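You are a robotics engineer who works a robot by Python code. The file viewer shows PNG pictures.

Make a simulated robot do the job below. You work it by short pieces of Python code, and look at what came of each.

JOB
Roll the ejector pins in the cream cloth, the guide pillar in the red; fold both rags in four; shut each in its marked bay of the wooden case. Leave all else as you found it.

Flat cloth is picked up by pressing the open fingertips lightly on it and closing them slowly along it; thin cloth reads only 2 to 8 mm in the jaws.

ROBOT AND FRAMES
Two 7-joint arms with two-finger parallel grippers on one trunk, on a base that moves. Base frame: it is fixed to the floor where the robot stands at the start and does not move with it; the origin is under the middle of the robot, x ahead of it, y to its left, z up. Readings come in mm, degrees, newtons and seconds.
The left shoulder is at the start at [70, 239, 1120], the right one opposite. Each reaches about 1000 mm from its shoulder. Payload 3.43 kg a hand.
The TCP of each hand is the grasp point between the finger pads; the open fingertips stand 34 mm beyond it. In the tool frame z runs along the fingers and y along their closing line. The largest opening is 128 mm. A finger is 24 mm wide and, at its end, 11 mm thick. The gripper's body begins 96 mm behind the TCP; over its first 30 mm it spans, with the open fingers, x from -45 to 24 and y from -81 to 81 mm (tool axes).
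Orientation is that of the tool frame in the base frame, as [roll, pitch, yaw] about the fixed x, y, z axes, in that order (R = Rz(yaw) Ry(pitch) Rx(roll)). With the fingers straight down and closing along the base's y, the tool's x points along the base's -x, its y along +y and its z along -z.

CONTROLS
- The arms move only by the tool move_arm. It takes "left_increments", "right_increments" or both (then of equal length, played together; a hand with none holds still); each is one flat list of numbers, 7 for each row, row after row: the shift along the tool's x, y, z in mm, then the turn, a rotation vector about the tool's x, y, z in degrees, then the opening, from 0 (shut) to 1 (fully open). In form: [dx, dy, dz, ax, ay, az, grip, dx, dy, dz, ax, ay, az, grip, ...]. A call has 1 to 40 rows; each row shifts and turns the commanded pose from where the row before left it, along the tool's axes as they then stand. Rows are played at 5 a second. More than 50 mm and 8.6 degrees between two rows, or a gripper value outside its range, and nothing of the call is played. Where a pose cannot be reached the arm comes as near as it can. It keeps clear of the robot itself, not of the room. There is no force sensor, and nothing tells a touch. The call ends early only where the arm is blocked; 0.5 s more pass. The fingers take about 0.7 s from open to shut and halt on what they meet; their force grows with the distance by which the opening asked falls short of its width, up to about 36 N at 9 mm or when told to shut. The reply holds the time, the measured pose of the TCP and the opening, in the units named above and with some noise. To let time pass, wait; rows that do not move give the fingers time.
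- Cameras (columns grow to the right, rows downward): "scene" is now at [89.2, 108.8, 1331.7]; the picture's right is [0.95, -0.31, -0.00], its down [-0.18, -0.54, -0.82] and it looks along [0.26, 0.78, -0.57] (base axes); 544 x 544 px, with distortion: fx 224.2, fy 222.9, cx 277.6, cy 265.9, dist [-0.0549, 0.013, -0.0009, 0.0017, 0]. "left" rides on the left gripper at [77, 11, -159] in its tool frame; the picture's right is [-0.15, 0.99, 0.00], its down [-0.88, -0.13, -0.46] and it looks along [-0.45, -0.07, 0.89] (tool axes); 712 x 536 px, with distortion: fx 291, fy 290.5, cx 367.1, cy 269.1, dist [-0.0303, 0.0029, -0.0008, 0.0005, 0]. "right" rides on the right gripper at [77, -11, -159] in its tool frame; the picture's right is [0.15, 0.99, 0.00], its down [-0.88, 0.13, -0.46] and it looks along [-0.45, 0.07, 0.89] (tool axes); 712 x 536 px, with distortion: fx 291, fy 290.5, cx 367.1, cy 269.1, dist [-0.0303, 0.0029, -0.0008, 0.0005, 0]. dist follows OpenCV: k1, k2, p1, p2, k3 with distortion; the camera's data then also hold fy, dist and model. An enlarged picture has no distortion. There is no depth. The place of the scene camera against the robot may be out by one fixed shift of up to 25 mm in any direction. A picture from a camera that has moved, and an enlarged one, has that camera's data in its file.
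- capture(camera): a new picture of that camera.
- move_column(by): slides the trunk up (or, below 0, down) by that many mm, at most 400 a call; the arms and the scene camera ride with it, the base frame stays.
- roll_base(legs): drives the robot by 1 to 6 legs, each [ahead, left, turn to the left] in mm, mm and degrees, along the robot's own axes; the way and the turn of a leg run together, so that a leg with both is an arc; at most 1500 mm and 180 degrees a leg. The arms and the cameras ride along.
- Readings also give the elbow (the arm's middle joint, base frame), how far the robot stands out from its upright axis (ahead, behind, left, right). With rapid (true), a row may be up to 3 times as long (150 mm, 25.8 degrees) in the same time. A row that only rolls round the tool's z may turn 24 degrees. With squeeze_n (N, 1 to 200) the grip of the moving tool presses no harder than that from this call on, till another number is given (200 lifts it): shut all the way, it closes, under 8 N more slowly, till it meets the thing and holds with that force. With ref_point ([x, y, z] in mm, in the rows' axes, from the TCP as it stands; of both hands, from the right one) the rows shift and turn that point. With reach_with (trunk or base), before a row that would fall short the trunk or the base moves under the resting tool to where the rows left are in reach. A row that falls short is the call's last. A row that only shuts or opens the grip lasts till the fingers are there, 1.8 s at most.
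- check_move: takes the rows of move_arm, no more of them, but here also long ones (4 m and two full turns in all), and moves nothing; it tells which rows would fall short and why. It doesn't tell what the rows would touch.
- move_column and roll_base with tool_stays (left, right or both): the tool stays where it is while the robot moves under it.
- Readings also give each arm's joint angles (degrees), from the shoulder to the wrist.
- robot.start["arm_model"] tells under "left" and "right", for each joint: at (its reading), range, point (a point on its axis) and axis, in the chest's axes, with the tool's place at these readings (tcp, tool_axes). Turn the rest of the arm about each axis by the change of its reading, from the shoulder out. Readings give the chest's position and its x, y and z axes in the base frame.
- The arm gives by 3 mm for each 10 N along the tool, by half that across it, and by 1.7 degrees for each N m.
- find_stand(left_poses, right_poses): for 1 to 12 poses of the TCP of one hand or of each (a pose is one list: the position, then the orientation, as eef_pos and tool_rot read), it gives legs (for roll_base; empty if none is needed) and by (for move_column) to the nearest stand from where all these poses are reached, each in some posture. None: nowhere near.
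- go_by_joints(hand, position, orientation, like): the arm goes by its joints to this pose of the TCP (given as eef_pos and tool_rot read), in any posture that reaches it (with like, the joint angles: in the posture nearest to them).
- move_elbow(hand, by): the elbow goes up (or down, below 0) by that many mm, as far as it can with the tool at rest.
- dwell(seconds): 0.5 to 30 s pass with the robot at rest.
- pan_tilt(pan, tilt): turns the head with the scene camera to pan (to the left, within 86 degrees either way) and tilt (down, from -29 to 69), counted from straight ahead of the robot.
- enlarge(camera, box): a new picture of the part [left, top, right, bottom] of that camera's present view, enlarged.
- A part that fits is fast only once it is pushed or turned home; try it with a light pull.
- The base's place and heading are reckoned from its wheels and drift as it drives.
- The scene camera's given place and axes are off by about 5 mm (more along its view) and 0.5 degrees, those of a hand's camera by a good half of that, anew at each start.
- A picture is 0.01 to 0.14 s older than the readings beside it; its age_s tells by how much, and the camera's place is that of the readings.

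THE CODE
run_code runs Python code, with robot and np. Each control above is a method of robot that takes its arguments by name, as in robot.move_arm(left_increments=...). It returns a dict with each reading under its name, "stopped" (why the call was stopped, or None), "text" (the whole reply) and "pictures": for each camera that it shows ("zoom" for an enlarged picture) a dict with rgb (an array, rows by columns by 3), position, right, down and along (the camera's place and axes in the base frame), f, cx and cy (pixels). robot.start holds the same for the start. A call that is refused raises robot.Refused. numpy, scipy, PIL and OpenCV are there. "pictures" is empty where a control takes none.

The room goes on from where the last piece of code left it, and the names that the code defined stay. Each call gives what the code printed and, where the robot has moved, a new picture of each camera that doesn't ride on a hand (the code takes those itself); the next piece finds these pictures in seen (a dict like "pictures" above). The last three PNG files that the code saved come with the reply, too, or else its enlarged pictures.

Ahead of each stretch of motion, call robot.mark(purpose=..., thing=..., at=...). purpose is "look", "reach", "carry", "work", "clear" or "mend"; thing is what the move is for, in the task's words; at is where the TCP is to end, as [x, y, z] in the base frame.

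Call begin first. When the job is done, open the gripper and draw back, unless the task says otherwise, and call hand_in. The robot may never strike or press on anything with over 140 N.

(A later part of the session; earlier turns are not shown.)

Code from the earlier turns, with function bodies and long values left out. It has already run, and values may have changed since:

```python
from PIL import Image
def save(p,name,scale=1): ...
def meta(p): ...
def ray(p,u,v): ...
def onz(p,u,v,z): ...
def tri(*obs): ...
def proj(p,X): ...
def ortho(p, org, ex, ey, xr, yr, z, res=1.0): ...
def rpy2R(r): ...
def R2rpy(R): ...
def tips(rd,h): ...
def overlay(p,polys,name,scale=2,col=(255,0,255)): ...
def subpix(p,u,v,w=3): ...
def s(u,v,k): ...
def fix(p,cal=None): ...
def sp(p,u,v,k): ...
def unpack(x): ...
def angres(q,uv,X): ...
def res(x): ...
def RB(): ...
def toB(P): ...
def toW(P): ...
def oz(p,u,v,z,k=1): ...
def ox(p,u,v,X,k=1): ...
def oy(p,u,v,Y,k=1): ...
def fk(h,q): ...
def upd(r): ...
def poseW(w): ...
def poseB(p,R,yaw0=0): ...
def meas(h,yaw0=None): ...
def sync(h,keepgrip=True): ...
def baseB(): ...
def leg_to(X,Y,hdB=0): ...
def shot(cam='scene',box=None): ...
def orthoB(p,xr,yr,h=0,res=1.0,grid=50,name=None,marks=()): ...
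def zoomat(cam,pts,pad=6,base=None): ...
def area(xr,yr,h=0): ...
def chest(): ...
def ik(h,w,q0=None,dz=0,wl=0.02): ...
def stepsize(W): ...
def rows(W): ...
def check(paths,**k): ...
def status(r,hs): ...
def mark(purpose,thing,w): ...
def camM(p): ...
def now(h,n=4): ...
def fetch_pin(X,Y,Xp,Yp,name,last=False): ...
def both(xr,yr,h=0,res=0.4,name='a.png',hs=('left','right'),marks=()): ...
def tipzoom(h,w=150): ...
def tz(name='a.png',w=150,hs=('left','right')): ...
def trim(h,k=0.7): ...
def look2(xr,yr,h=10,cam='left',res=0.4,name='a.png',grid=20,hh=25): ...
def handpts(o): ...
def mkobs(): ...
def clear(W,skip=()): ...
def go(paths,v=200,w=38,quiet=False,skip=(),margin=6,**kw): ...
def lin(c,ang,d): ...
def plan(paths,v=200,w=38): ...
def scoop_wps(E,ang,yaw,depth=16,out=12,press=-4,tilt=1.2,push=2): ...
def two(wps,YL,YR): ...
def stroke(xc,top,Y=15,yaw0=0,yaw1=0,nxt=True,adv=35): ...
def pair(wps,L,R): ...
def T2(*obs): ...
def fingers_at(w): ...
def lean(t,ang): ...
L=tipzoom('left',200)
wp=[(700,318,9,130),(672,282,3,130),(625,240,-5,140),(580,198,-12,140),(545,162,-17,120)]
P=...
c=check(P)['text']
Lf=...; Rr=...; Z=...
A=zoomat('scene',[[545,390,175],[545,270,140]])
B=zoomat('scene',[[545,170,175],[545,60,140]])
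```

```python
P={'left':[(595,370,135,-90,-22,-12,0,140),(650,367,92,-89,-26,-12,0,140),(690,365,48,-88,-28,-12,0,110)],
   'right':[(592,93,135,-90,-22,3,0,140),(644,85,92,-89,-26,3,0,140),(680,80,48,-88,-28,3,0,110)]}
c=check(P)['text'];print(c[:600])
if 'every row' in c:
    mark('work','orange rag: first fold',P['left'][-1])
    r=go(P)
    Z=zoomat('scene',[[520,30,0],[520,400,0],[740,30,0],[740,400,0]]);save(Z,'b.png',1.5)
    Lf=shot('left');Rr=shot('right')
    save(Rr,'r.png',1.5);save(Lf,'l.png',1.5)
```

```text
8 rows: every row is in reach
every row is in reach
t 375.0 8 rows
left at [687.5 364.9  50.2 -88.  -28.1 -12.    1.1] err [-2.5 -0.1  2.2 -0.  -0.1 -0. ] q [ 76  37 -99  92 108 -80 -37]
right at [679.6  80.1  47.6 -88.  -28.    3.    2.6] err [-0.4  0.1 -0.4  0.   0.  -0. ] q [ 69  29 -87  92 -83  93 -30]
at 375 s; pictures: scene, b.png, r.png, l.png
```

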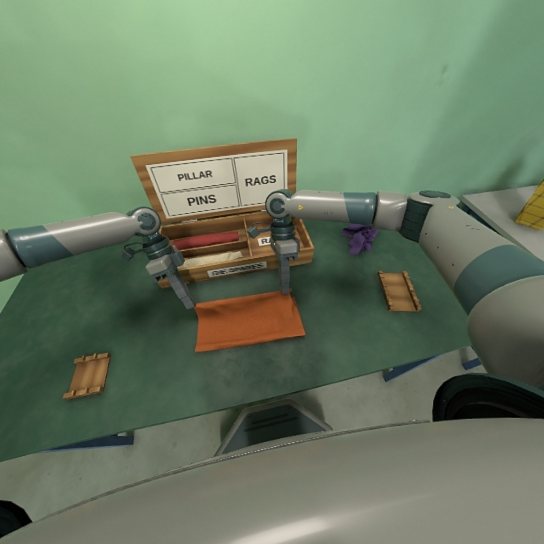

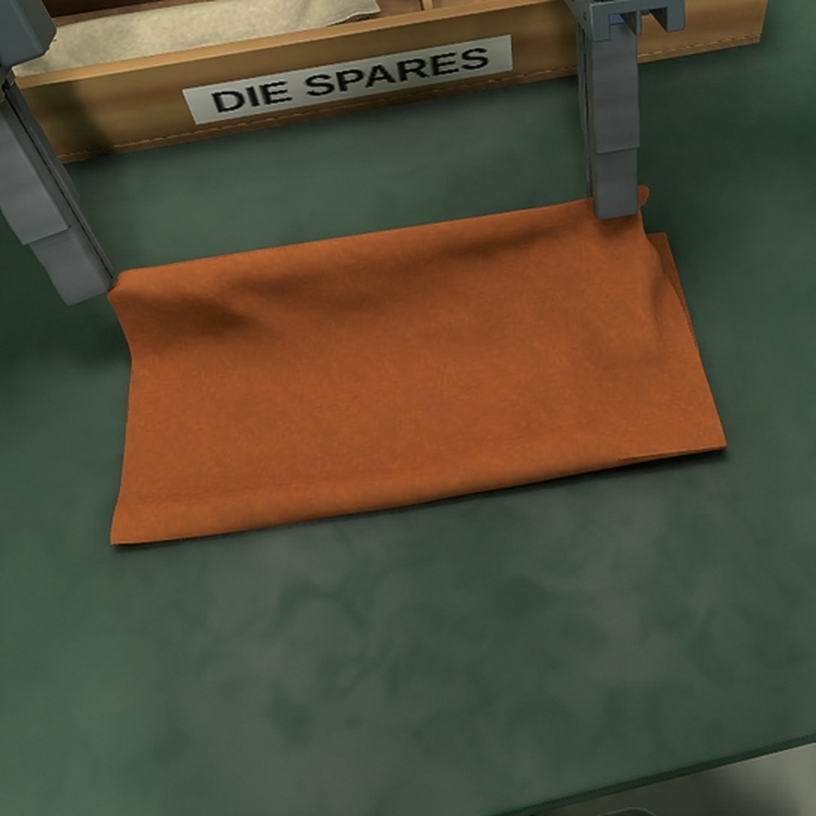

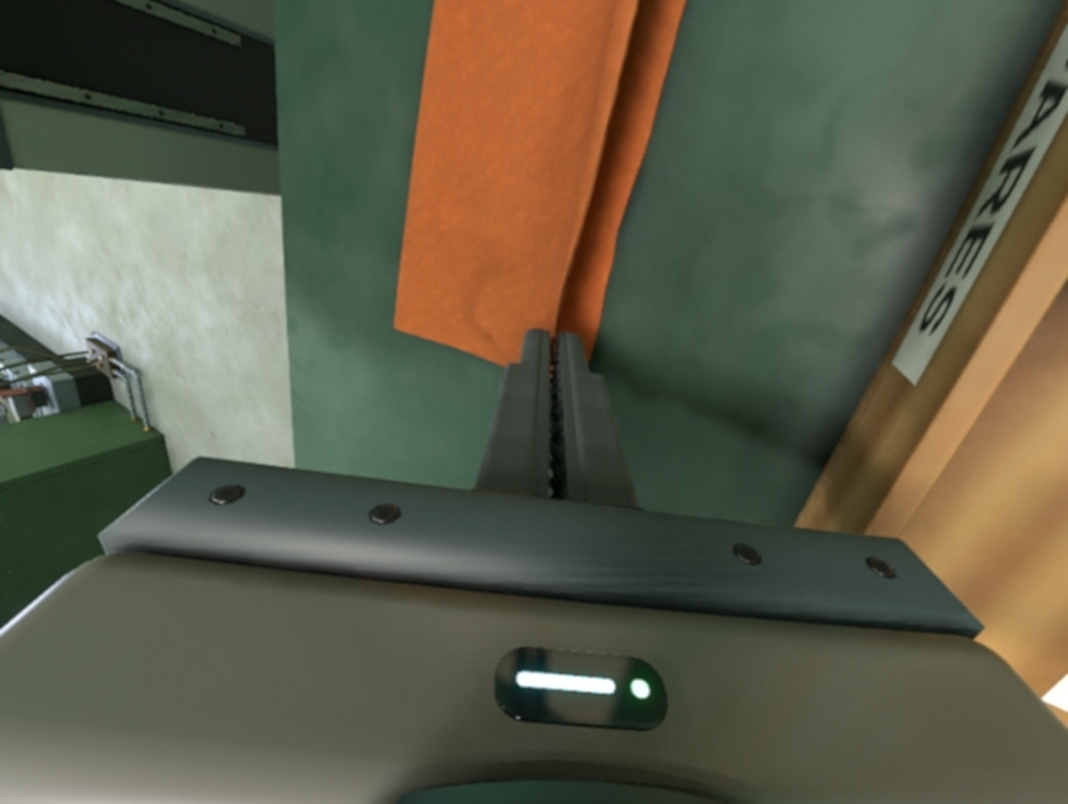

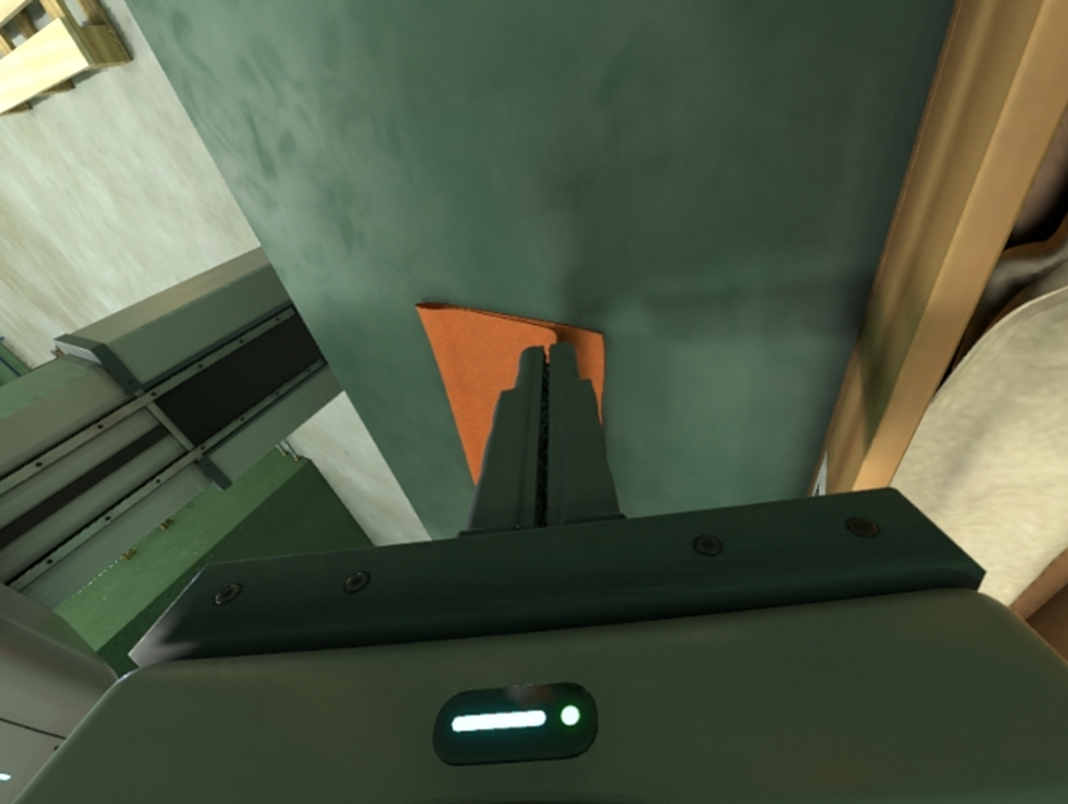

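```python
Image.fromarray(np.vstack([np.array(orthoB(p,(520,740),(10,400),2,0.45,grid=20)) for p in (Lf,Rr,Z)])).save('a.png')
tz('b.png',120)
```

```text
at 375 s; pictures: a.png, b.png
```

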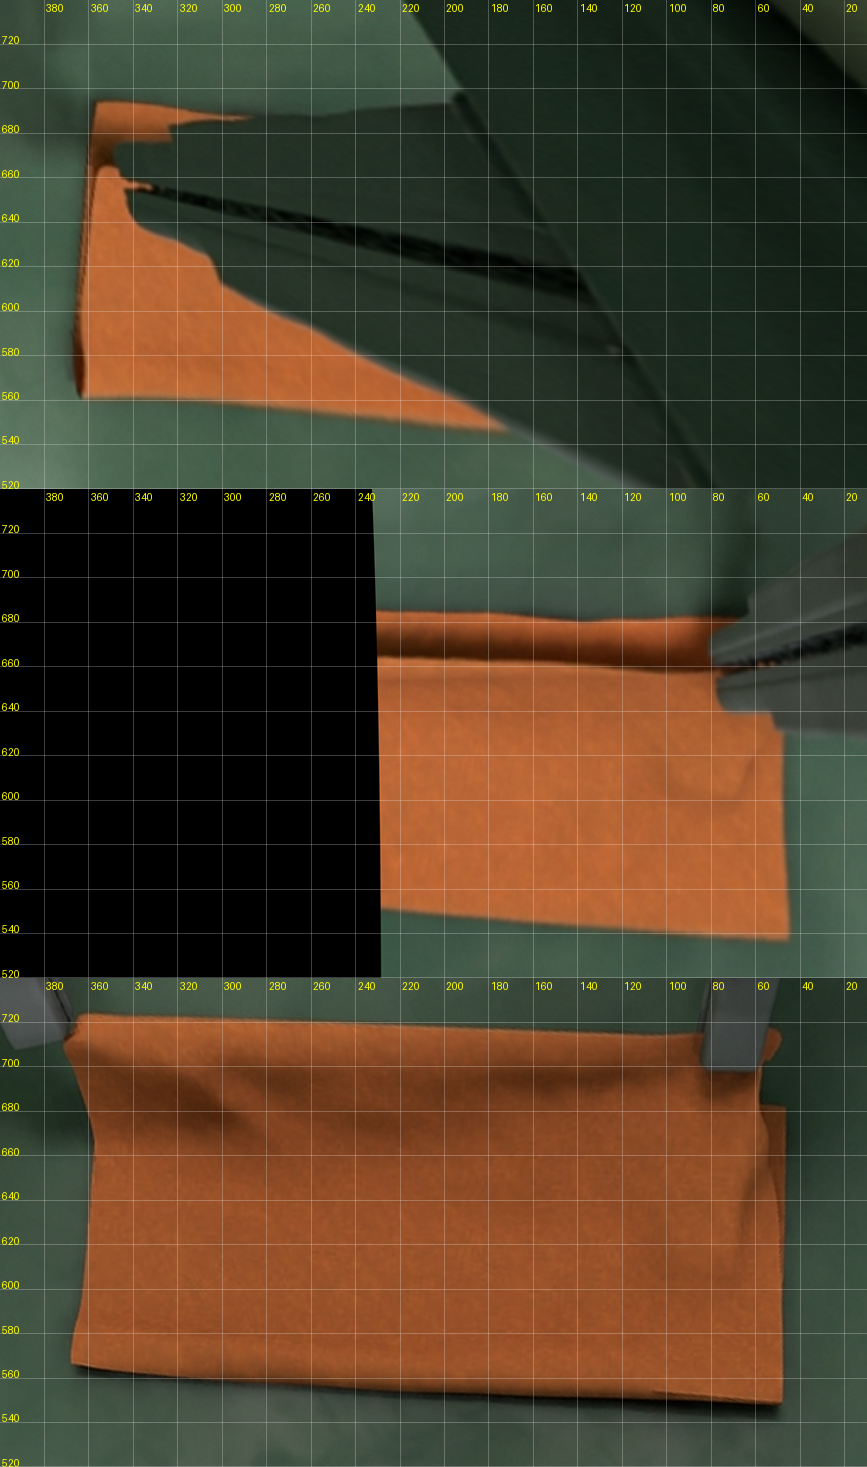

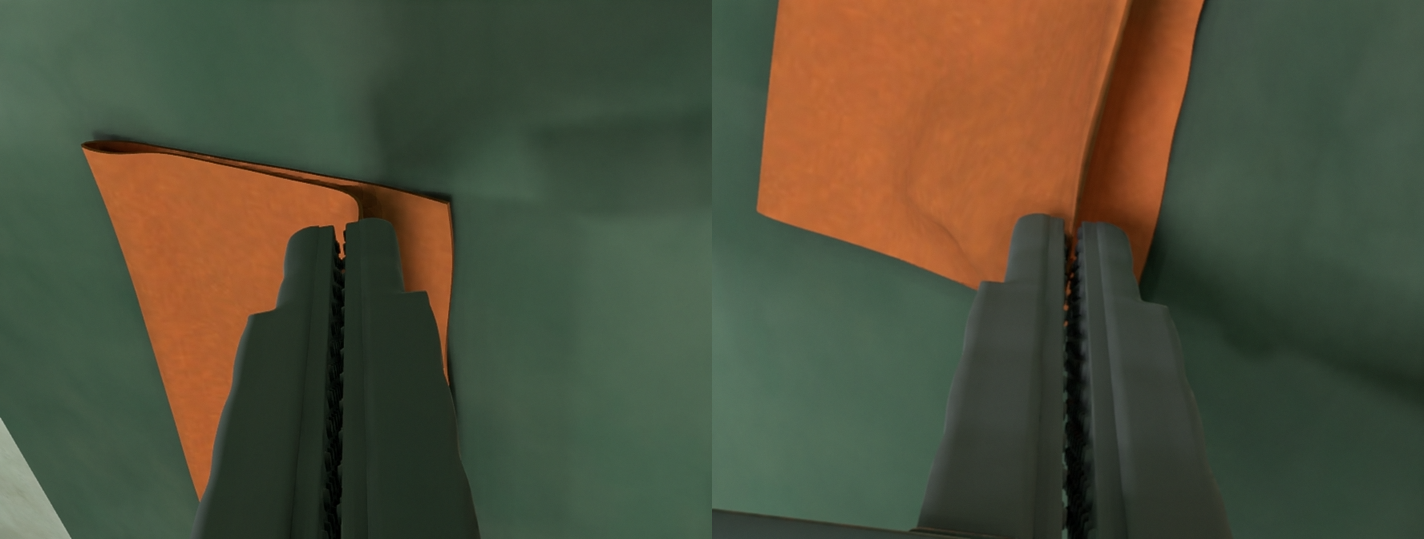

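```python
wp=[(645,95,-24,170),(590,142,-20,170),(548,156,-18,140),(524,136,-20,110),(556,112,-23,130),(612,68,-27,140),(662,30,-30,120)]
yl=[366,368,370,371,370,367,365];yr=[81,83,85,86,85,81,78];dx=[-8,-8,-9,-9,-10,-12,-14]
P={'left':[(w[0],y,w[1],-88,w[2],-12,0,w[3]) for w,y in zip(wp,yl)],
   'right':[(w[0]+d_,y,w[1],-88,w[2],3,0,w[3]) for w,y,d_ in zip(wp,yr,dx)]}
c=check(P)['text'];print(c[:600])
if 'every row' in c:
    mark('mend','orange rag: set the first fold in the middle',P['left'][-1])
    r=go(P)
    Z=zoomat('scene',[[520,30,0],[520,400,0],[740,30,0],[740,400,0]]);save(Z,'b.png',1.5)
    Lf=shot('left');Rr=shot('right')
    Image.fromarray(np.vstack([np.array(orthoB(p,(500,720),(10,400),2,0.45,grid=20)) for p in (Lf,Rr,Z)])).save('a.png')
```

```text
15 rows: every row is in reach
every row is in reach
t 378.4 15 rows
left at [660.5 363.7  32.  -87.9 -30.2 -12.1   1.1] err [-1.5 -1.3  2.   0.1 -0.2 -0.1] q [  75   38 -101   94  109  -78  -37]
right at [646.4  79.5  28.9 -88.2 -30.    3.3   2.6] err [-1.6  1.5 -1.1 -0.2  0.   0.3] q [ 66  30 -88  95 -83  92 -28]
at 378 s; pictures: scene, b.png, a.png
```

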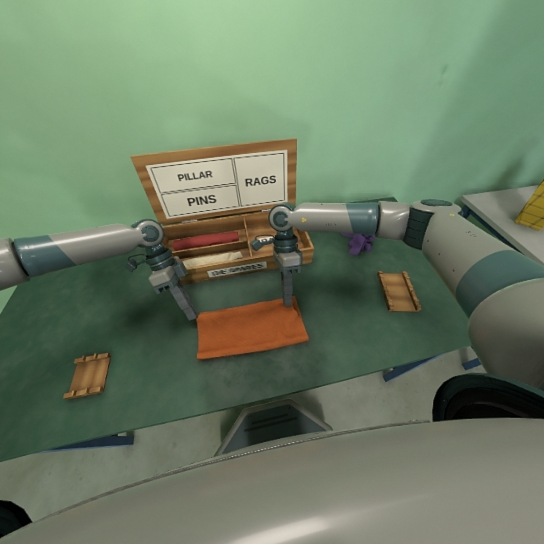

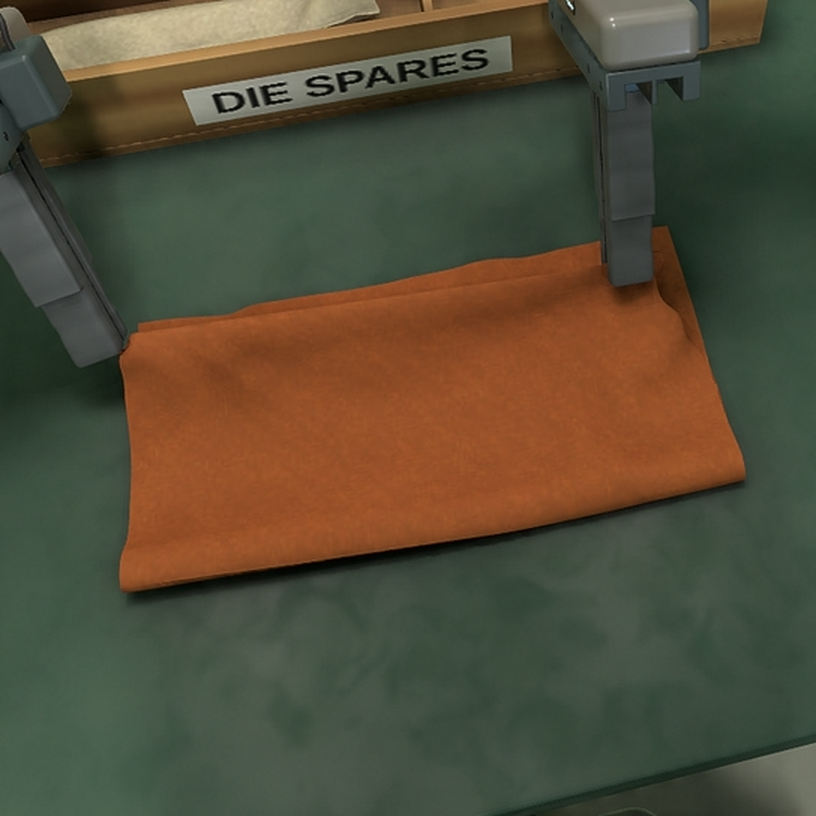

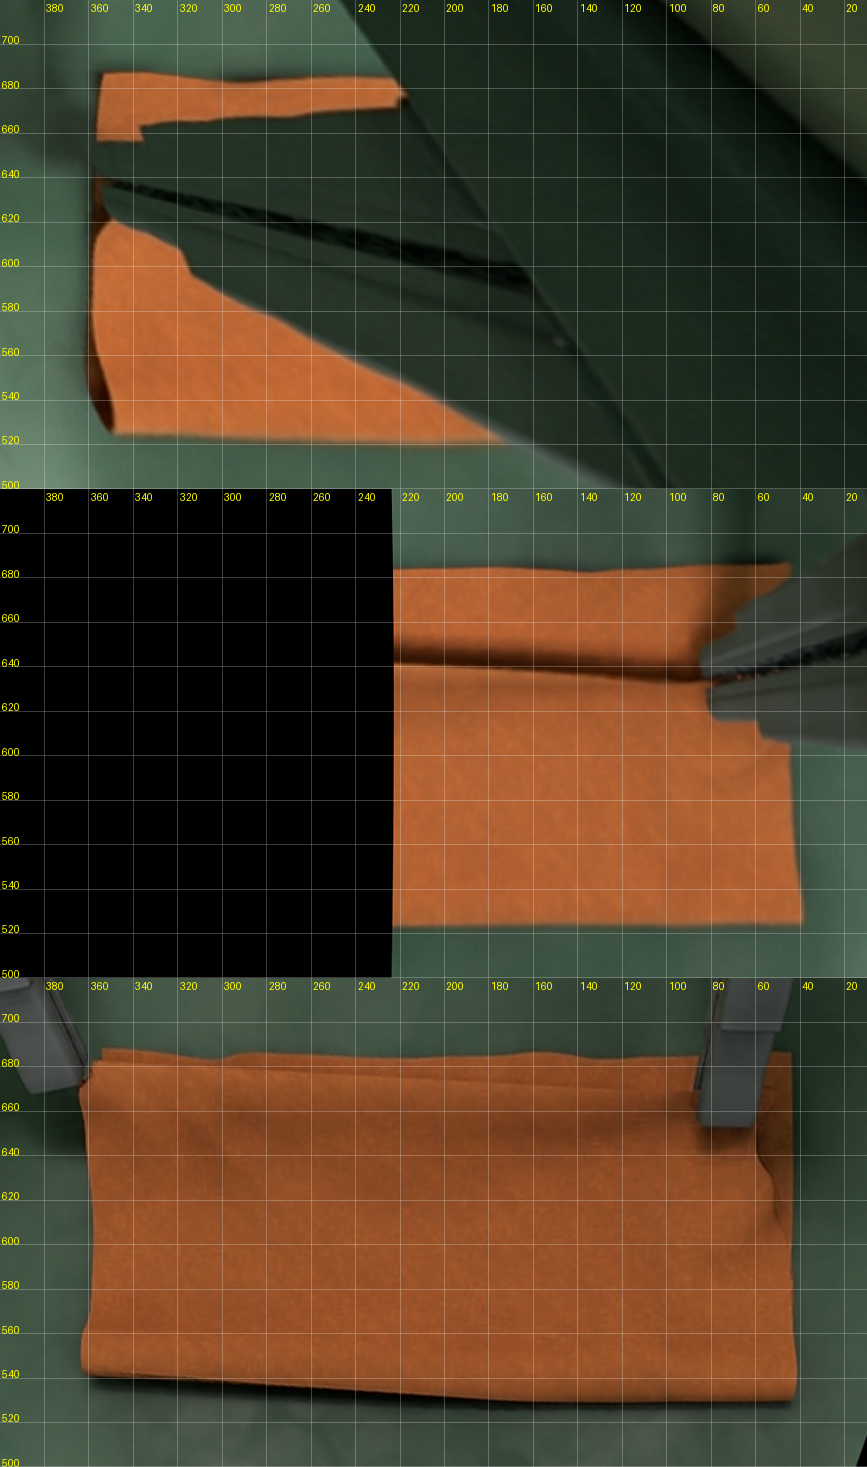

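```python
trim('left');trim('right')
mark('work','orange rag: corners onto corners',(683,363,12))
r=go({'left':[(683,363,12,-88,-30,-12,0,60)],'right':[(676,76,10,-88,-30,3,0,60)]},quiet=True)
mark('clear','orange rag',(672,45,90))
P={'left':[(684,363,13,-88,-30,-12,16,-0.4),(698,368,20,-88,-28,-12,18,60),(690,350,70,-70,-15,-8,26,150),(630,300,110,-35,0,0,34,200),(575,250,115,-10,4,0,34,200)],
   'right':[(677,76,11,-88,-30,3,16,-0.4),(691,74,15,-88,-28,3,18,60),(696,66,55,-68,-15,2,26,150),(684,52,85,-30,-5,0,34,200),(672,45,90,0,0,0,34,200)]}
c=check(P)['text'];print(c[:600])
if 'every row' in c:
    r=go(P)
    Z=zoomat('scene',[[520,30,0],[520,400,0],[740,30,0],[740,400,0]]);save(Z,'b.png',1.5)
    Lf=shot('left');Rr=shot('right')
    Image.fromarray(np.vstack([np.array(orthoB(p,(500,720),(10,400),3,0.45,grid=20)) for p in (Lf,Rr,Z)])).save('a.png')
```

```text
Traceback (most recent call last):
  File "code125", line 2, in <module>
    mark('work','orange rag: corners onto corners',(683,363,12))
    ~~~~^^^^^^^^^^^^^^^^^^^^^^^^^^^^^^^^^^^^^^^^^^^^^^^^^^^^^^^^
  File "code13", line 60, in mark
    def mark(purpose,thing,w): robot.mark(purpose=purpose,thing=thing,at=[float(x) for x in poseW(w)[0]])
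                                                                                            ~~~~~^^^
  File "code11", line 9, in poseW
    X,Y,h,yaw,a,b=w[:6]
    ^^^^^^^^^^^^^
ValueError: not enough values to unpack (expected 6, got 3)
at 378 s; pictures: none, as the robot has not moved
```

```python
_mark=mark
def mark(purpose,thing,w): _mark(purpose,thing,(tuple(w)+(0,0,0))[:6])
mark('work','orange rag: corners onto corners',(683,363,12,-88,-30,-12))
r=go({'left':[(683,363,12,-88,-30,-12,0,60)],'right':[(676,76,10,-88,-30,3,0,60)]},quiet=True)
mark('clear','orange rag',(672,45,90))
P={'left':[(684,363,13,-88,-30,-12,16,-0.4),(698,368,20,-88,-28,-12,18,60),(690,350,70,-70,-15,-8,26,150),(630,300,110,-35,0,0,34,200),(575,250,115,-10,4,0,34,200)],
   'right':[(677,76,11,-88,-30,3,16,-0.4),(691,74,15,-88,-28,3,18,60),(696,66,55,-68,-15,2,26,150),(684,52,85,-30,-5,0,34,200),(672,45,90,0,0,0,34,200)]}
c=check(P)['text'];print(c[:600])
if 'every row' in c:
    r=go(P)
    Z=zoomat('scene',[[520,30,0],[520,400,0],[740,30,0],[740,400,0]]);save(Z,'b.png',1.5)
    Lf=shot('left');Rr=shot('right')
    Image.fromarray(np.vstack([np.array(orthoB(p,(500,720),(10,400),3,0.45,grid=20)) for p in (Lf,Rr,Z)])).save('a.png')
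```

```text
Traceback (most recent call last):
  File "code126", line 4, in <module>
    r=go({'left':[(683,363,12,-88,-30,-12,0,60)],'right':[(676,76,10,-88,-30,3,0,60)]},quiet=True)
  File "code59", line 49, in go
    if bad: raise RuntimeError('clearance %s %s'%(h,bad))
            ^^^^^^^^^^^^^^^^^^^^^^^^^^^^^^^^^^^^^^^^^^^^^
RuntimeError: clearance left {'front': -1.2}
at 378 s; pictures: none, as the robot has not moved
```

```python
P0={'left':[(683,363,10,-88,-19,-10,0,60)],'right':[(676,76,8,-88,-20,3,0,60)]}
r=go(P0,quiet=True)
mark('clear','orange rag',(672,45,90))
P={'left':[(684,363,11,-88,-19,-10,16,-0.4),(698,368,20,-88,-17,-10,18,60),(690,350,70,-70,-10,-8,26,150),(630,300,110,-35,0,0,34,200),(575,250,115,-10,4,0,34,200)],
   'right':[(677,76,9,-88,-20,3,16,-0.4),(691,74,13,-88,-18,3,18,60),(696,66,55,-68,-10,2,26,150),(684,52,85,-30,-4,0,34,200),(672,45,90,0,0,0,34,200)]}
c=check(P)['text'];print(c[:600])
if 'every row' in c:
    r=go(P)
    Z=zoomat('scene',[[520,30,0],[520,400,0],[740,30,0],[740,400,0]]);save(Z,'b.png',1.5)
    Lf=shot('left');Rr=shot('right')
    Image.fromarray(np.vstack([np.array(orthoB(p,(500,720),(10,400),3,0.45,grid=20)) for p in (Lf,Rr,Z)])).save('a.png')
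```

```text
17 rows: every row is in reach
every row is in reach
t 384.6 17 rows
left at [574.4 249.8 115.  -10.1   3.8   0.2  33.5] err [-0.6 -0.2 -0.  -0.1 -0.2  0.2] q [  84   21 -102  136   72  -86  106]
right at [671.6  44.6  89.4   0.2  -0.3  -0.   34.4] err [-0.4 -0.4 -0.6  0.2 -0.3 -0. ] q [  78   39  -95  122 -105   84  -96]
at 385 s; pictures: scene, b.png, a.png
```

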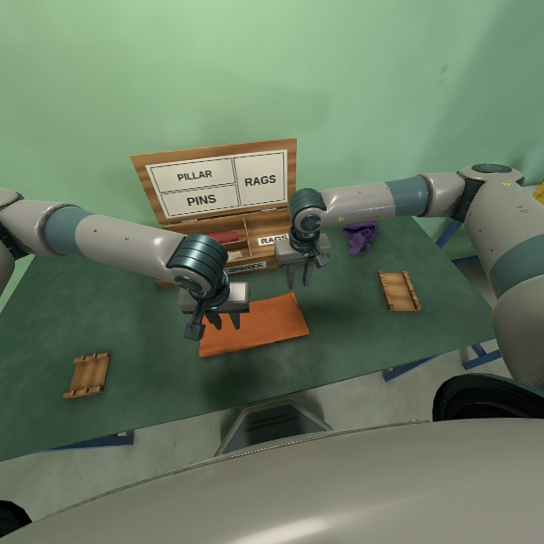

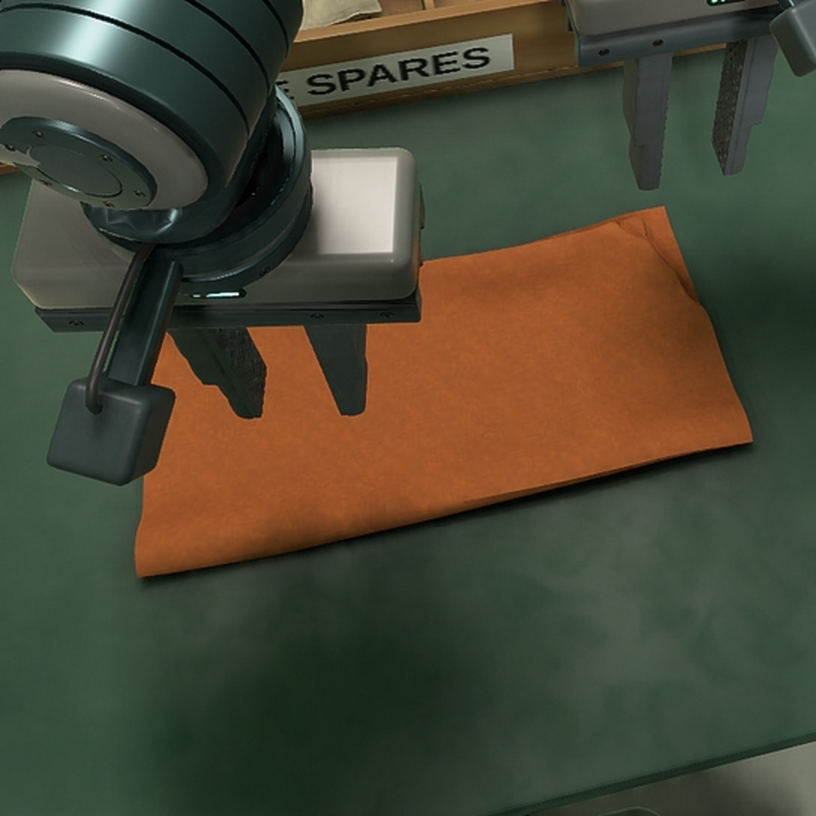

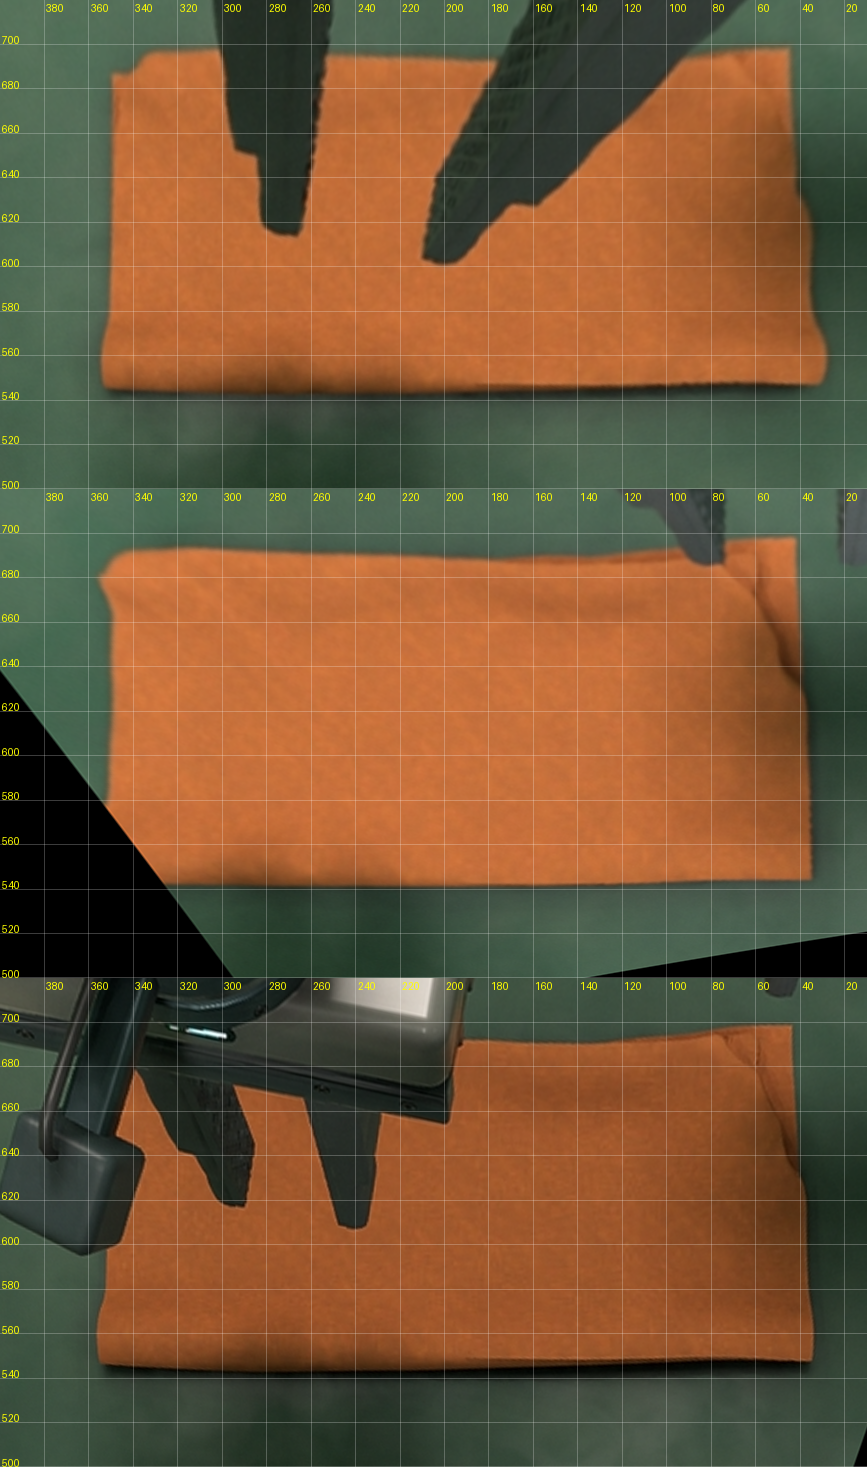

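```python
A=zoomat('right',[[620,30,0],[710,100,10]]);B=zoomat('left',[[640,300,0],[710,370,10]]);C=zoomat('right',[[640,300,0],[710,370,10]]);D=zoomat('scene',[[620,30,0],[710,100,10]])
Image.fromarray(np.vstack([np.hstack([A['rgb'],B['rgb']]),np.hstack([C['rgb'],np.array(Image.fromarray(D['rgb']).resize((712,536)))])])).save('a.png') if A['rgb'].shape[0]==536 else print(A['rgb'].shape,B['rgb'].shape,C['rgb'].shape)
Image.fromarray(np.hstack([np.array(orthoB(p,(530,710),(20,110),3,0.22,grid=10)) for p in (Lf,Rr,Z)])).save('b.png')
```

```text
(539, 712, 3) (539, 712, 3) (539, 712, 3)
at 385 s; pictures: b.png
```

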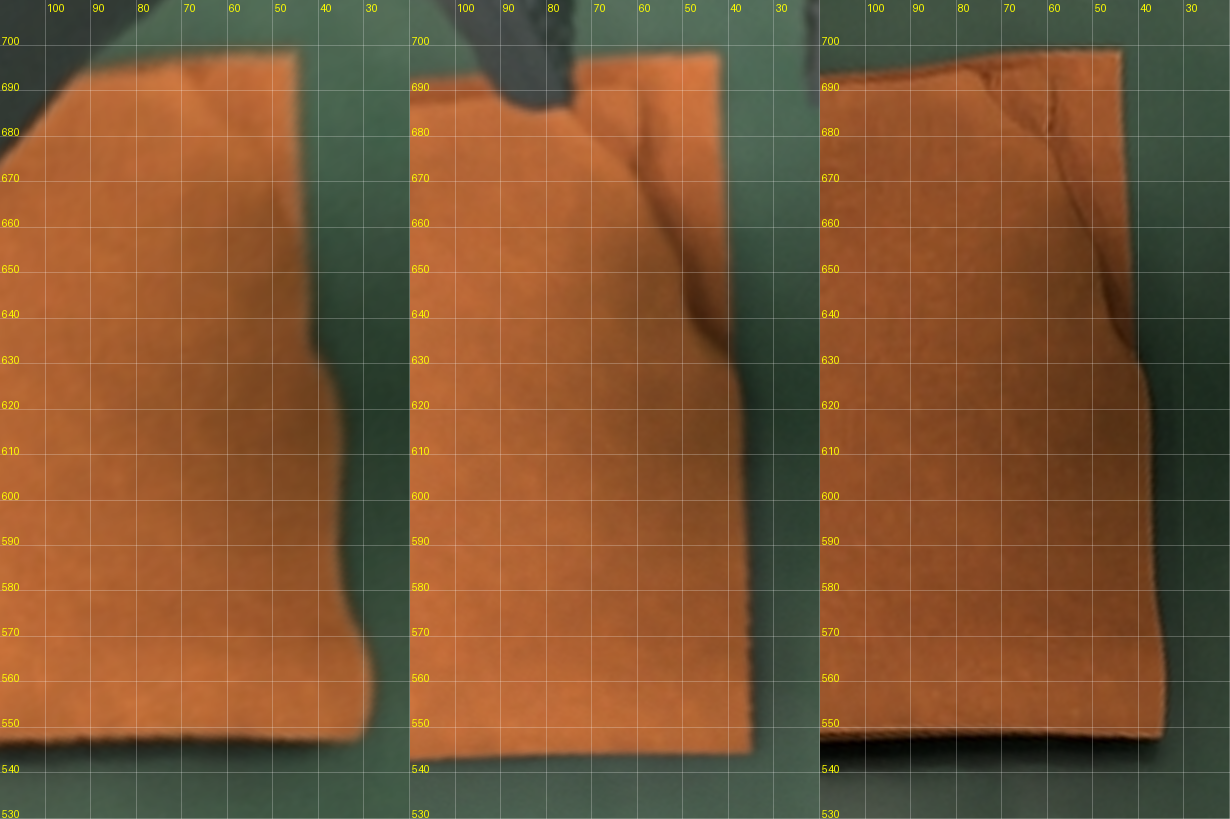

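```python
Image.fromarray(np.vstack([np.hstack([A['rgb'],B['rgb']]),np.hstack([C['rgb'],np.array(Image.fromarray(D['rgb']).resize((712,539)))])])).save('a.png')
```

```text
at 385 s; pictures: a.png
```

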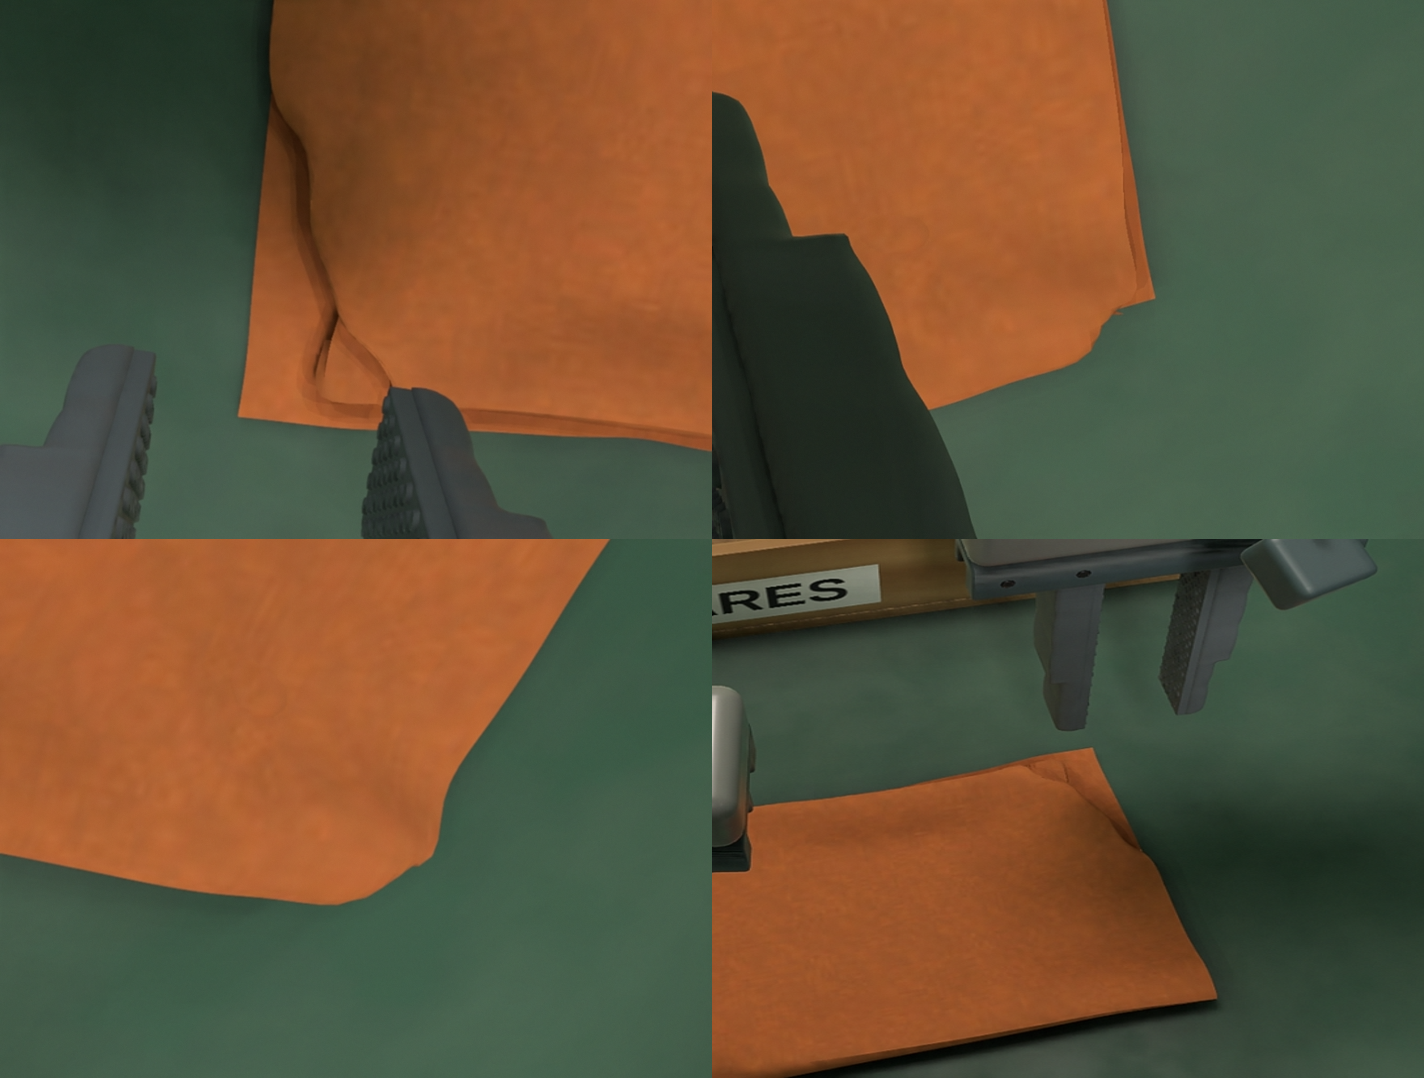

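```python
d,s_=scoop_wps((668,41.5),-87.5,2.5,depth=31,out=10,press=-4.5,tilt=2.2)
s_=[w[:7]+(w[7]*1.2,) for w in s_]
e=s_[-1]
Pr=[(d[0][0],d[0][1],35,2.5,d[0][4],d[0][5],41,150)]+d+s_+[(e[0],e[1]-8,14,2.5,-6,0,0,60),(e[0],e[1]-14,22,2.5,-25,0,0,-0.8)]
c=check({'right':Pr})['text'];print(c[:300])
mark('reach','orange rag: far corner of the right end',d[-1])
trim('right')
r=go({'right':Pr})
A=tipzoom('right',140);Z=zoomat('scene',[[530,10,0],[710,140,30]]);Lf=shot('left')
Image.fromarray(np.hstack([A['rgb'][:539],Z['rgb'][:539]])).save('a.png')
Image.fromarray(np.hstack([np.array(orthoB(p,(530,710),(10,120),3,0.25,grid=10)) for p in (Lf,shot('right'),Z)])).save('b.png')
```

```text
25 rows: every row is in reach
every row is in reach
t 390.3 25 rows
right at [666.6  54.5  23.    2.4 -24.9   0.1   4.1] err [-0.2 -1.   1.  -0.1  0.1  0.1] q [  71   31  -95   96  -85   88 -118]
at 390 s; pictures: scene, a.png, b.png
```

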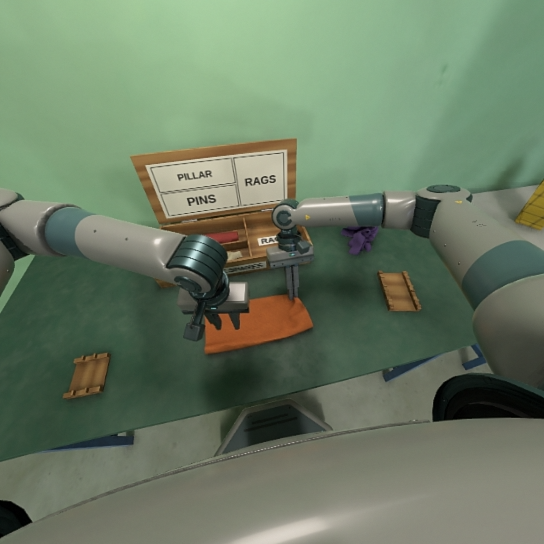

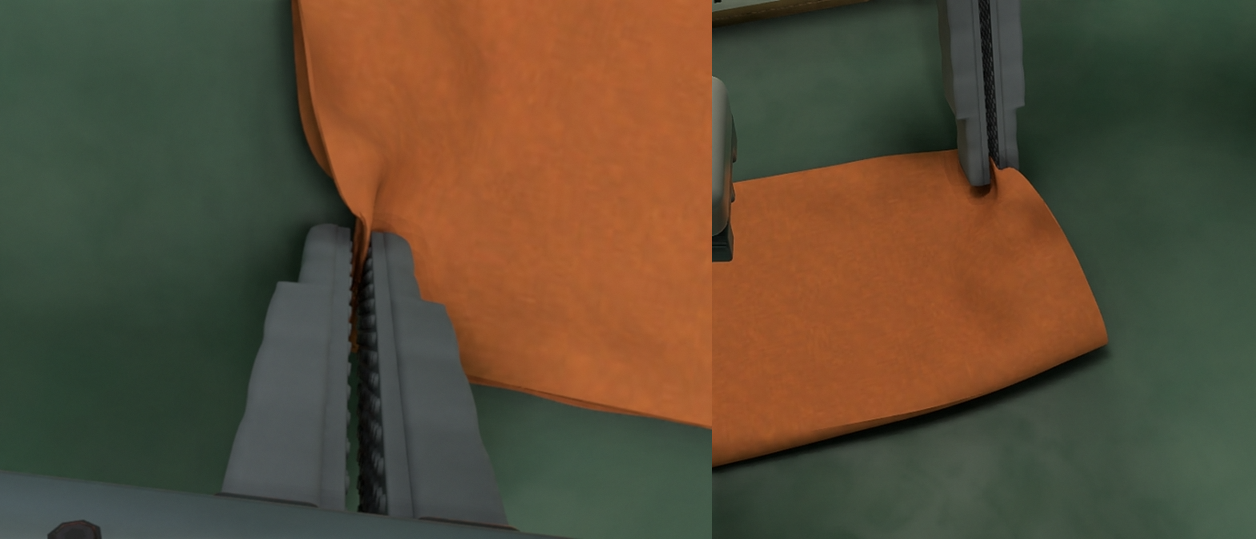

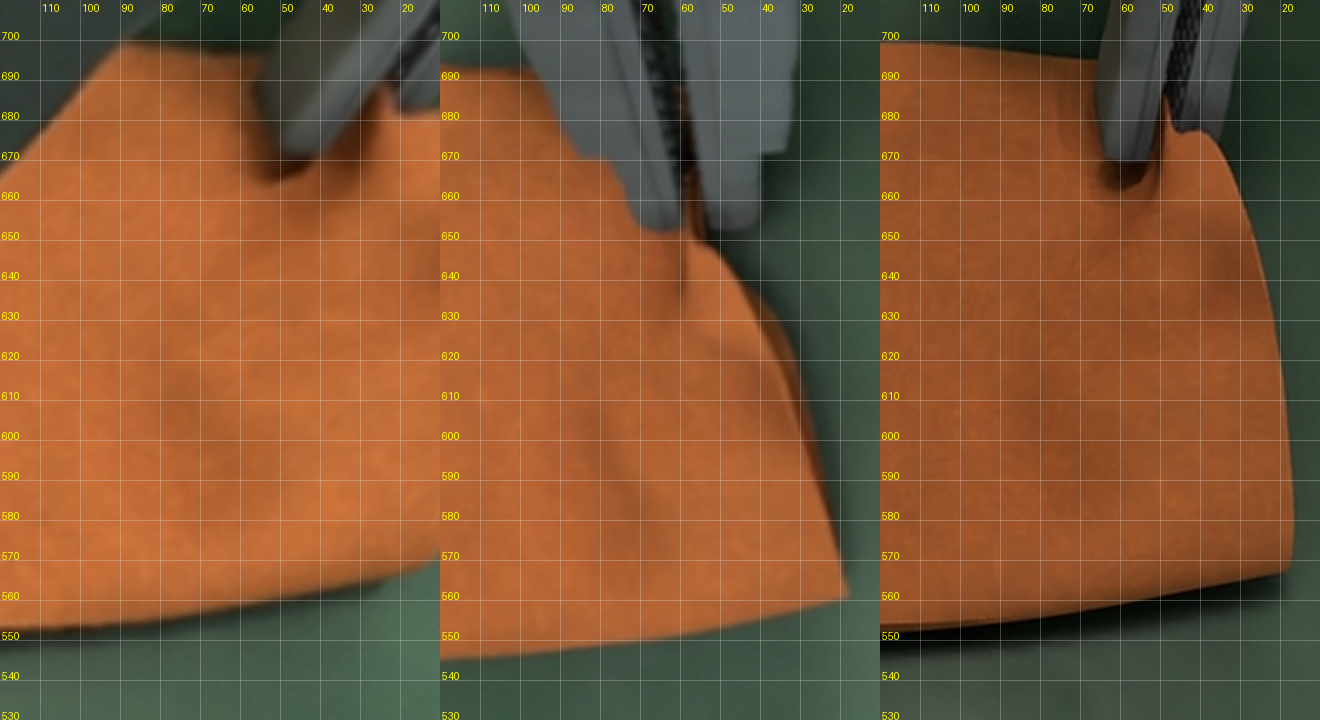

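```python
d,s_=scoop_wps((578,22),-80,8,depth=21,out=13,press=-4.5,tilt=2.2)
e=s_[-1]
Pl=[(565,130,85,0,4,0,34,220),(570,45,50,8,2,0,34,200),(d[0][0],d[0][1],26,8,d[0][4],d[0][5],34,120)]+d+s_+[(e[0]-2,e[1],20,8,5,0,0,60)]
c=check({'left':Pl})['text'];print(c[:500])
if 'every row' in c:
    mark('reach','orange rag: near corner of the right end',d[-1])
    trim('left')
    r=go({'left':Pl})
    tz('a.png',140)
```

```text
24 rows: every row is in reach
every row is in reach
t 395.7 24 rows
left at [572.7  39.3  21.2   8.2   5.   -0.2   2.1] err [-0.2 -0.4  1.2  0.2 -0.  -0.2] q [  72   -7 -104  104   64  -86  123]
at 396 s; pictures: scene, a.png
```

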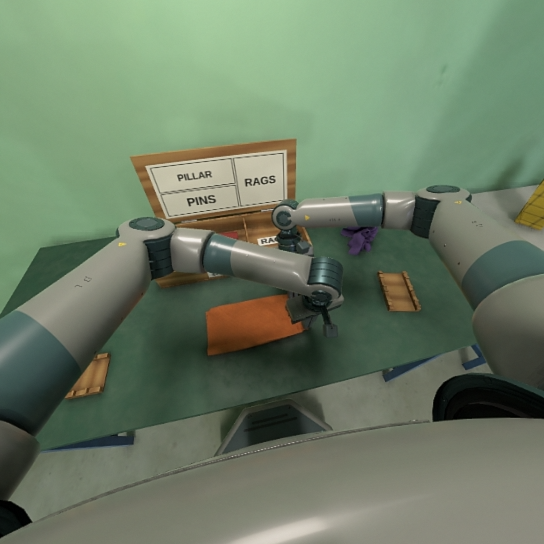

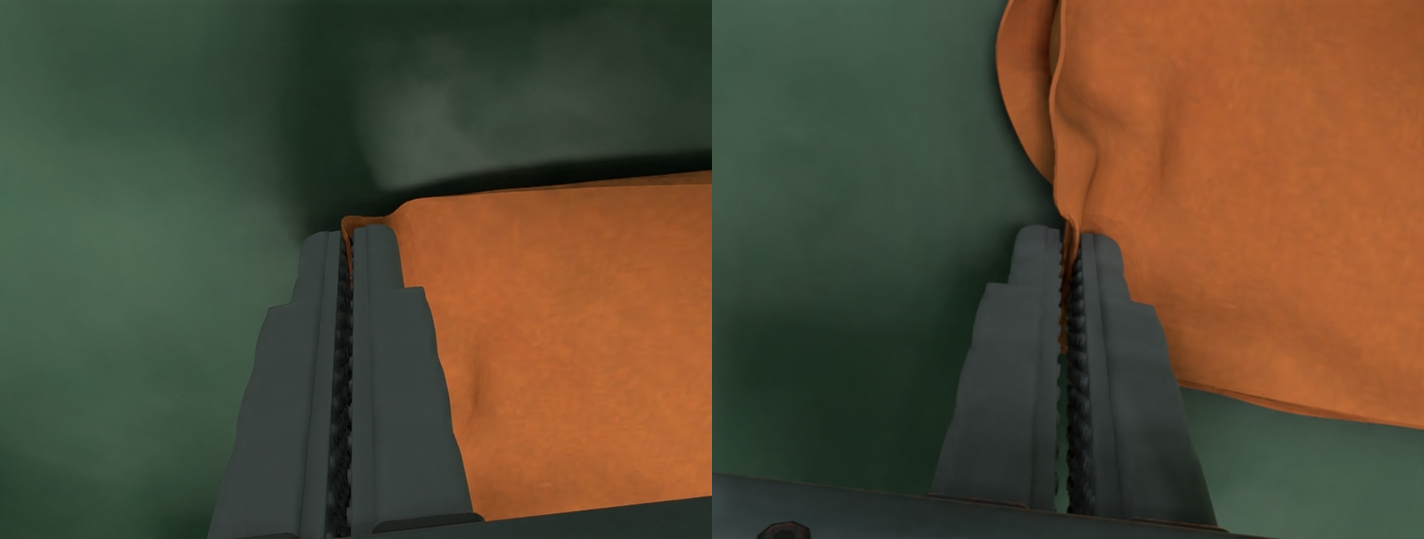

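```python
def pr(C,th,sep,tl,tr,ac=0,g=0,v=170,dh=0):
    u=np.array([np.cos(np.radians(th)),np.sin(np.radians(th))])
    L=np.array(C[:2])-u*sep/2;R=np.array(C[:2])+u*sep/2
    return (*L,C[2]+dh,th,tl*u[0]+ac,tl*u[1],g,v),(*R,C[2],th,-tr*u[0]+ac,-tr*u[1],g,v)
def prs(l): 
    w=[pr(*a) for a in l];return {'left':[x[0] for x in w],'right':[x[1] for x in w]}
P=prs([((620,60,80),4,99,7,22,0,0,150),((630,95,200),-12,102,8,19,2,0,200),((670,95,320),-45,102,8,17,10,0,200),((770,70,385),-78,102,8,17,20,0,200),((862,57,395),-90,102,8,17,27,0,150)])
c=check(P)['text'];print(c[:700]);print({h:{k:round(float(d)) for k,d in clear(W).items() if d<60} for h,W in plan(P).items()})
```

```text
18 rows: every row is in reach
every row is in reach
{'left': {}, 'right': {'front': 47}}
at 396 s; pictures: scene
```

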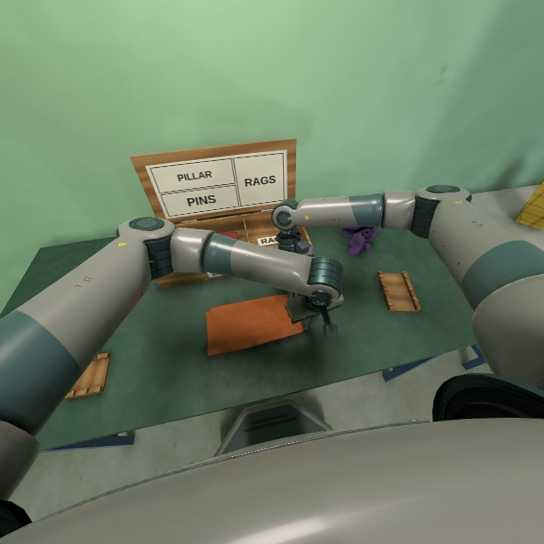

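```python
mark('carry','orange rag to the RAGS bay',P['right'][-1])
r=go(P)
p=shot('scene');save(p,'s.png',2)
Z=zoomat('scene',[[820,-60,0],[820,180,0],[862,-40,420],[862,160,420]]);save(Z,'b.png',1.5)
Lf=shot('left');Rr=shot('right');Image.fromarray(np.hstack([Lf['rgb'],Rr['rgb']])).save('a.png')
```

```text
t 400.9 18 rows
left at [861.8 108.2 395.3 -89.8  27.   -7.7   1.8] err [-0.2  0.2  0.3  0.2 -0.   0.3] q [104   9 -84  93  78 -87  -5]
right at [863.6   5.3 397.6 -89.9  26.8  17.1   4.1] err [ 1.6 -0.7  2.6  0.1 -0.2  0.1] q [101  49 -81 109 -93  76 -28]
at 403 s; pictures: scene, s.png, b.png, a.png
```

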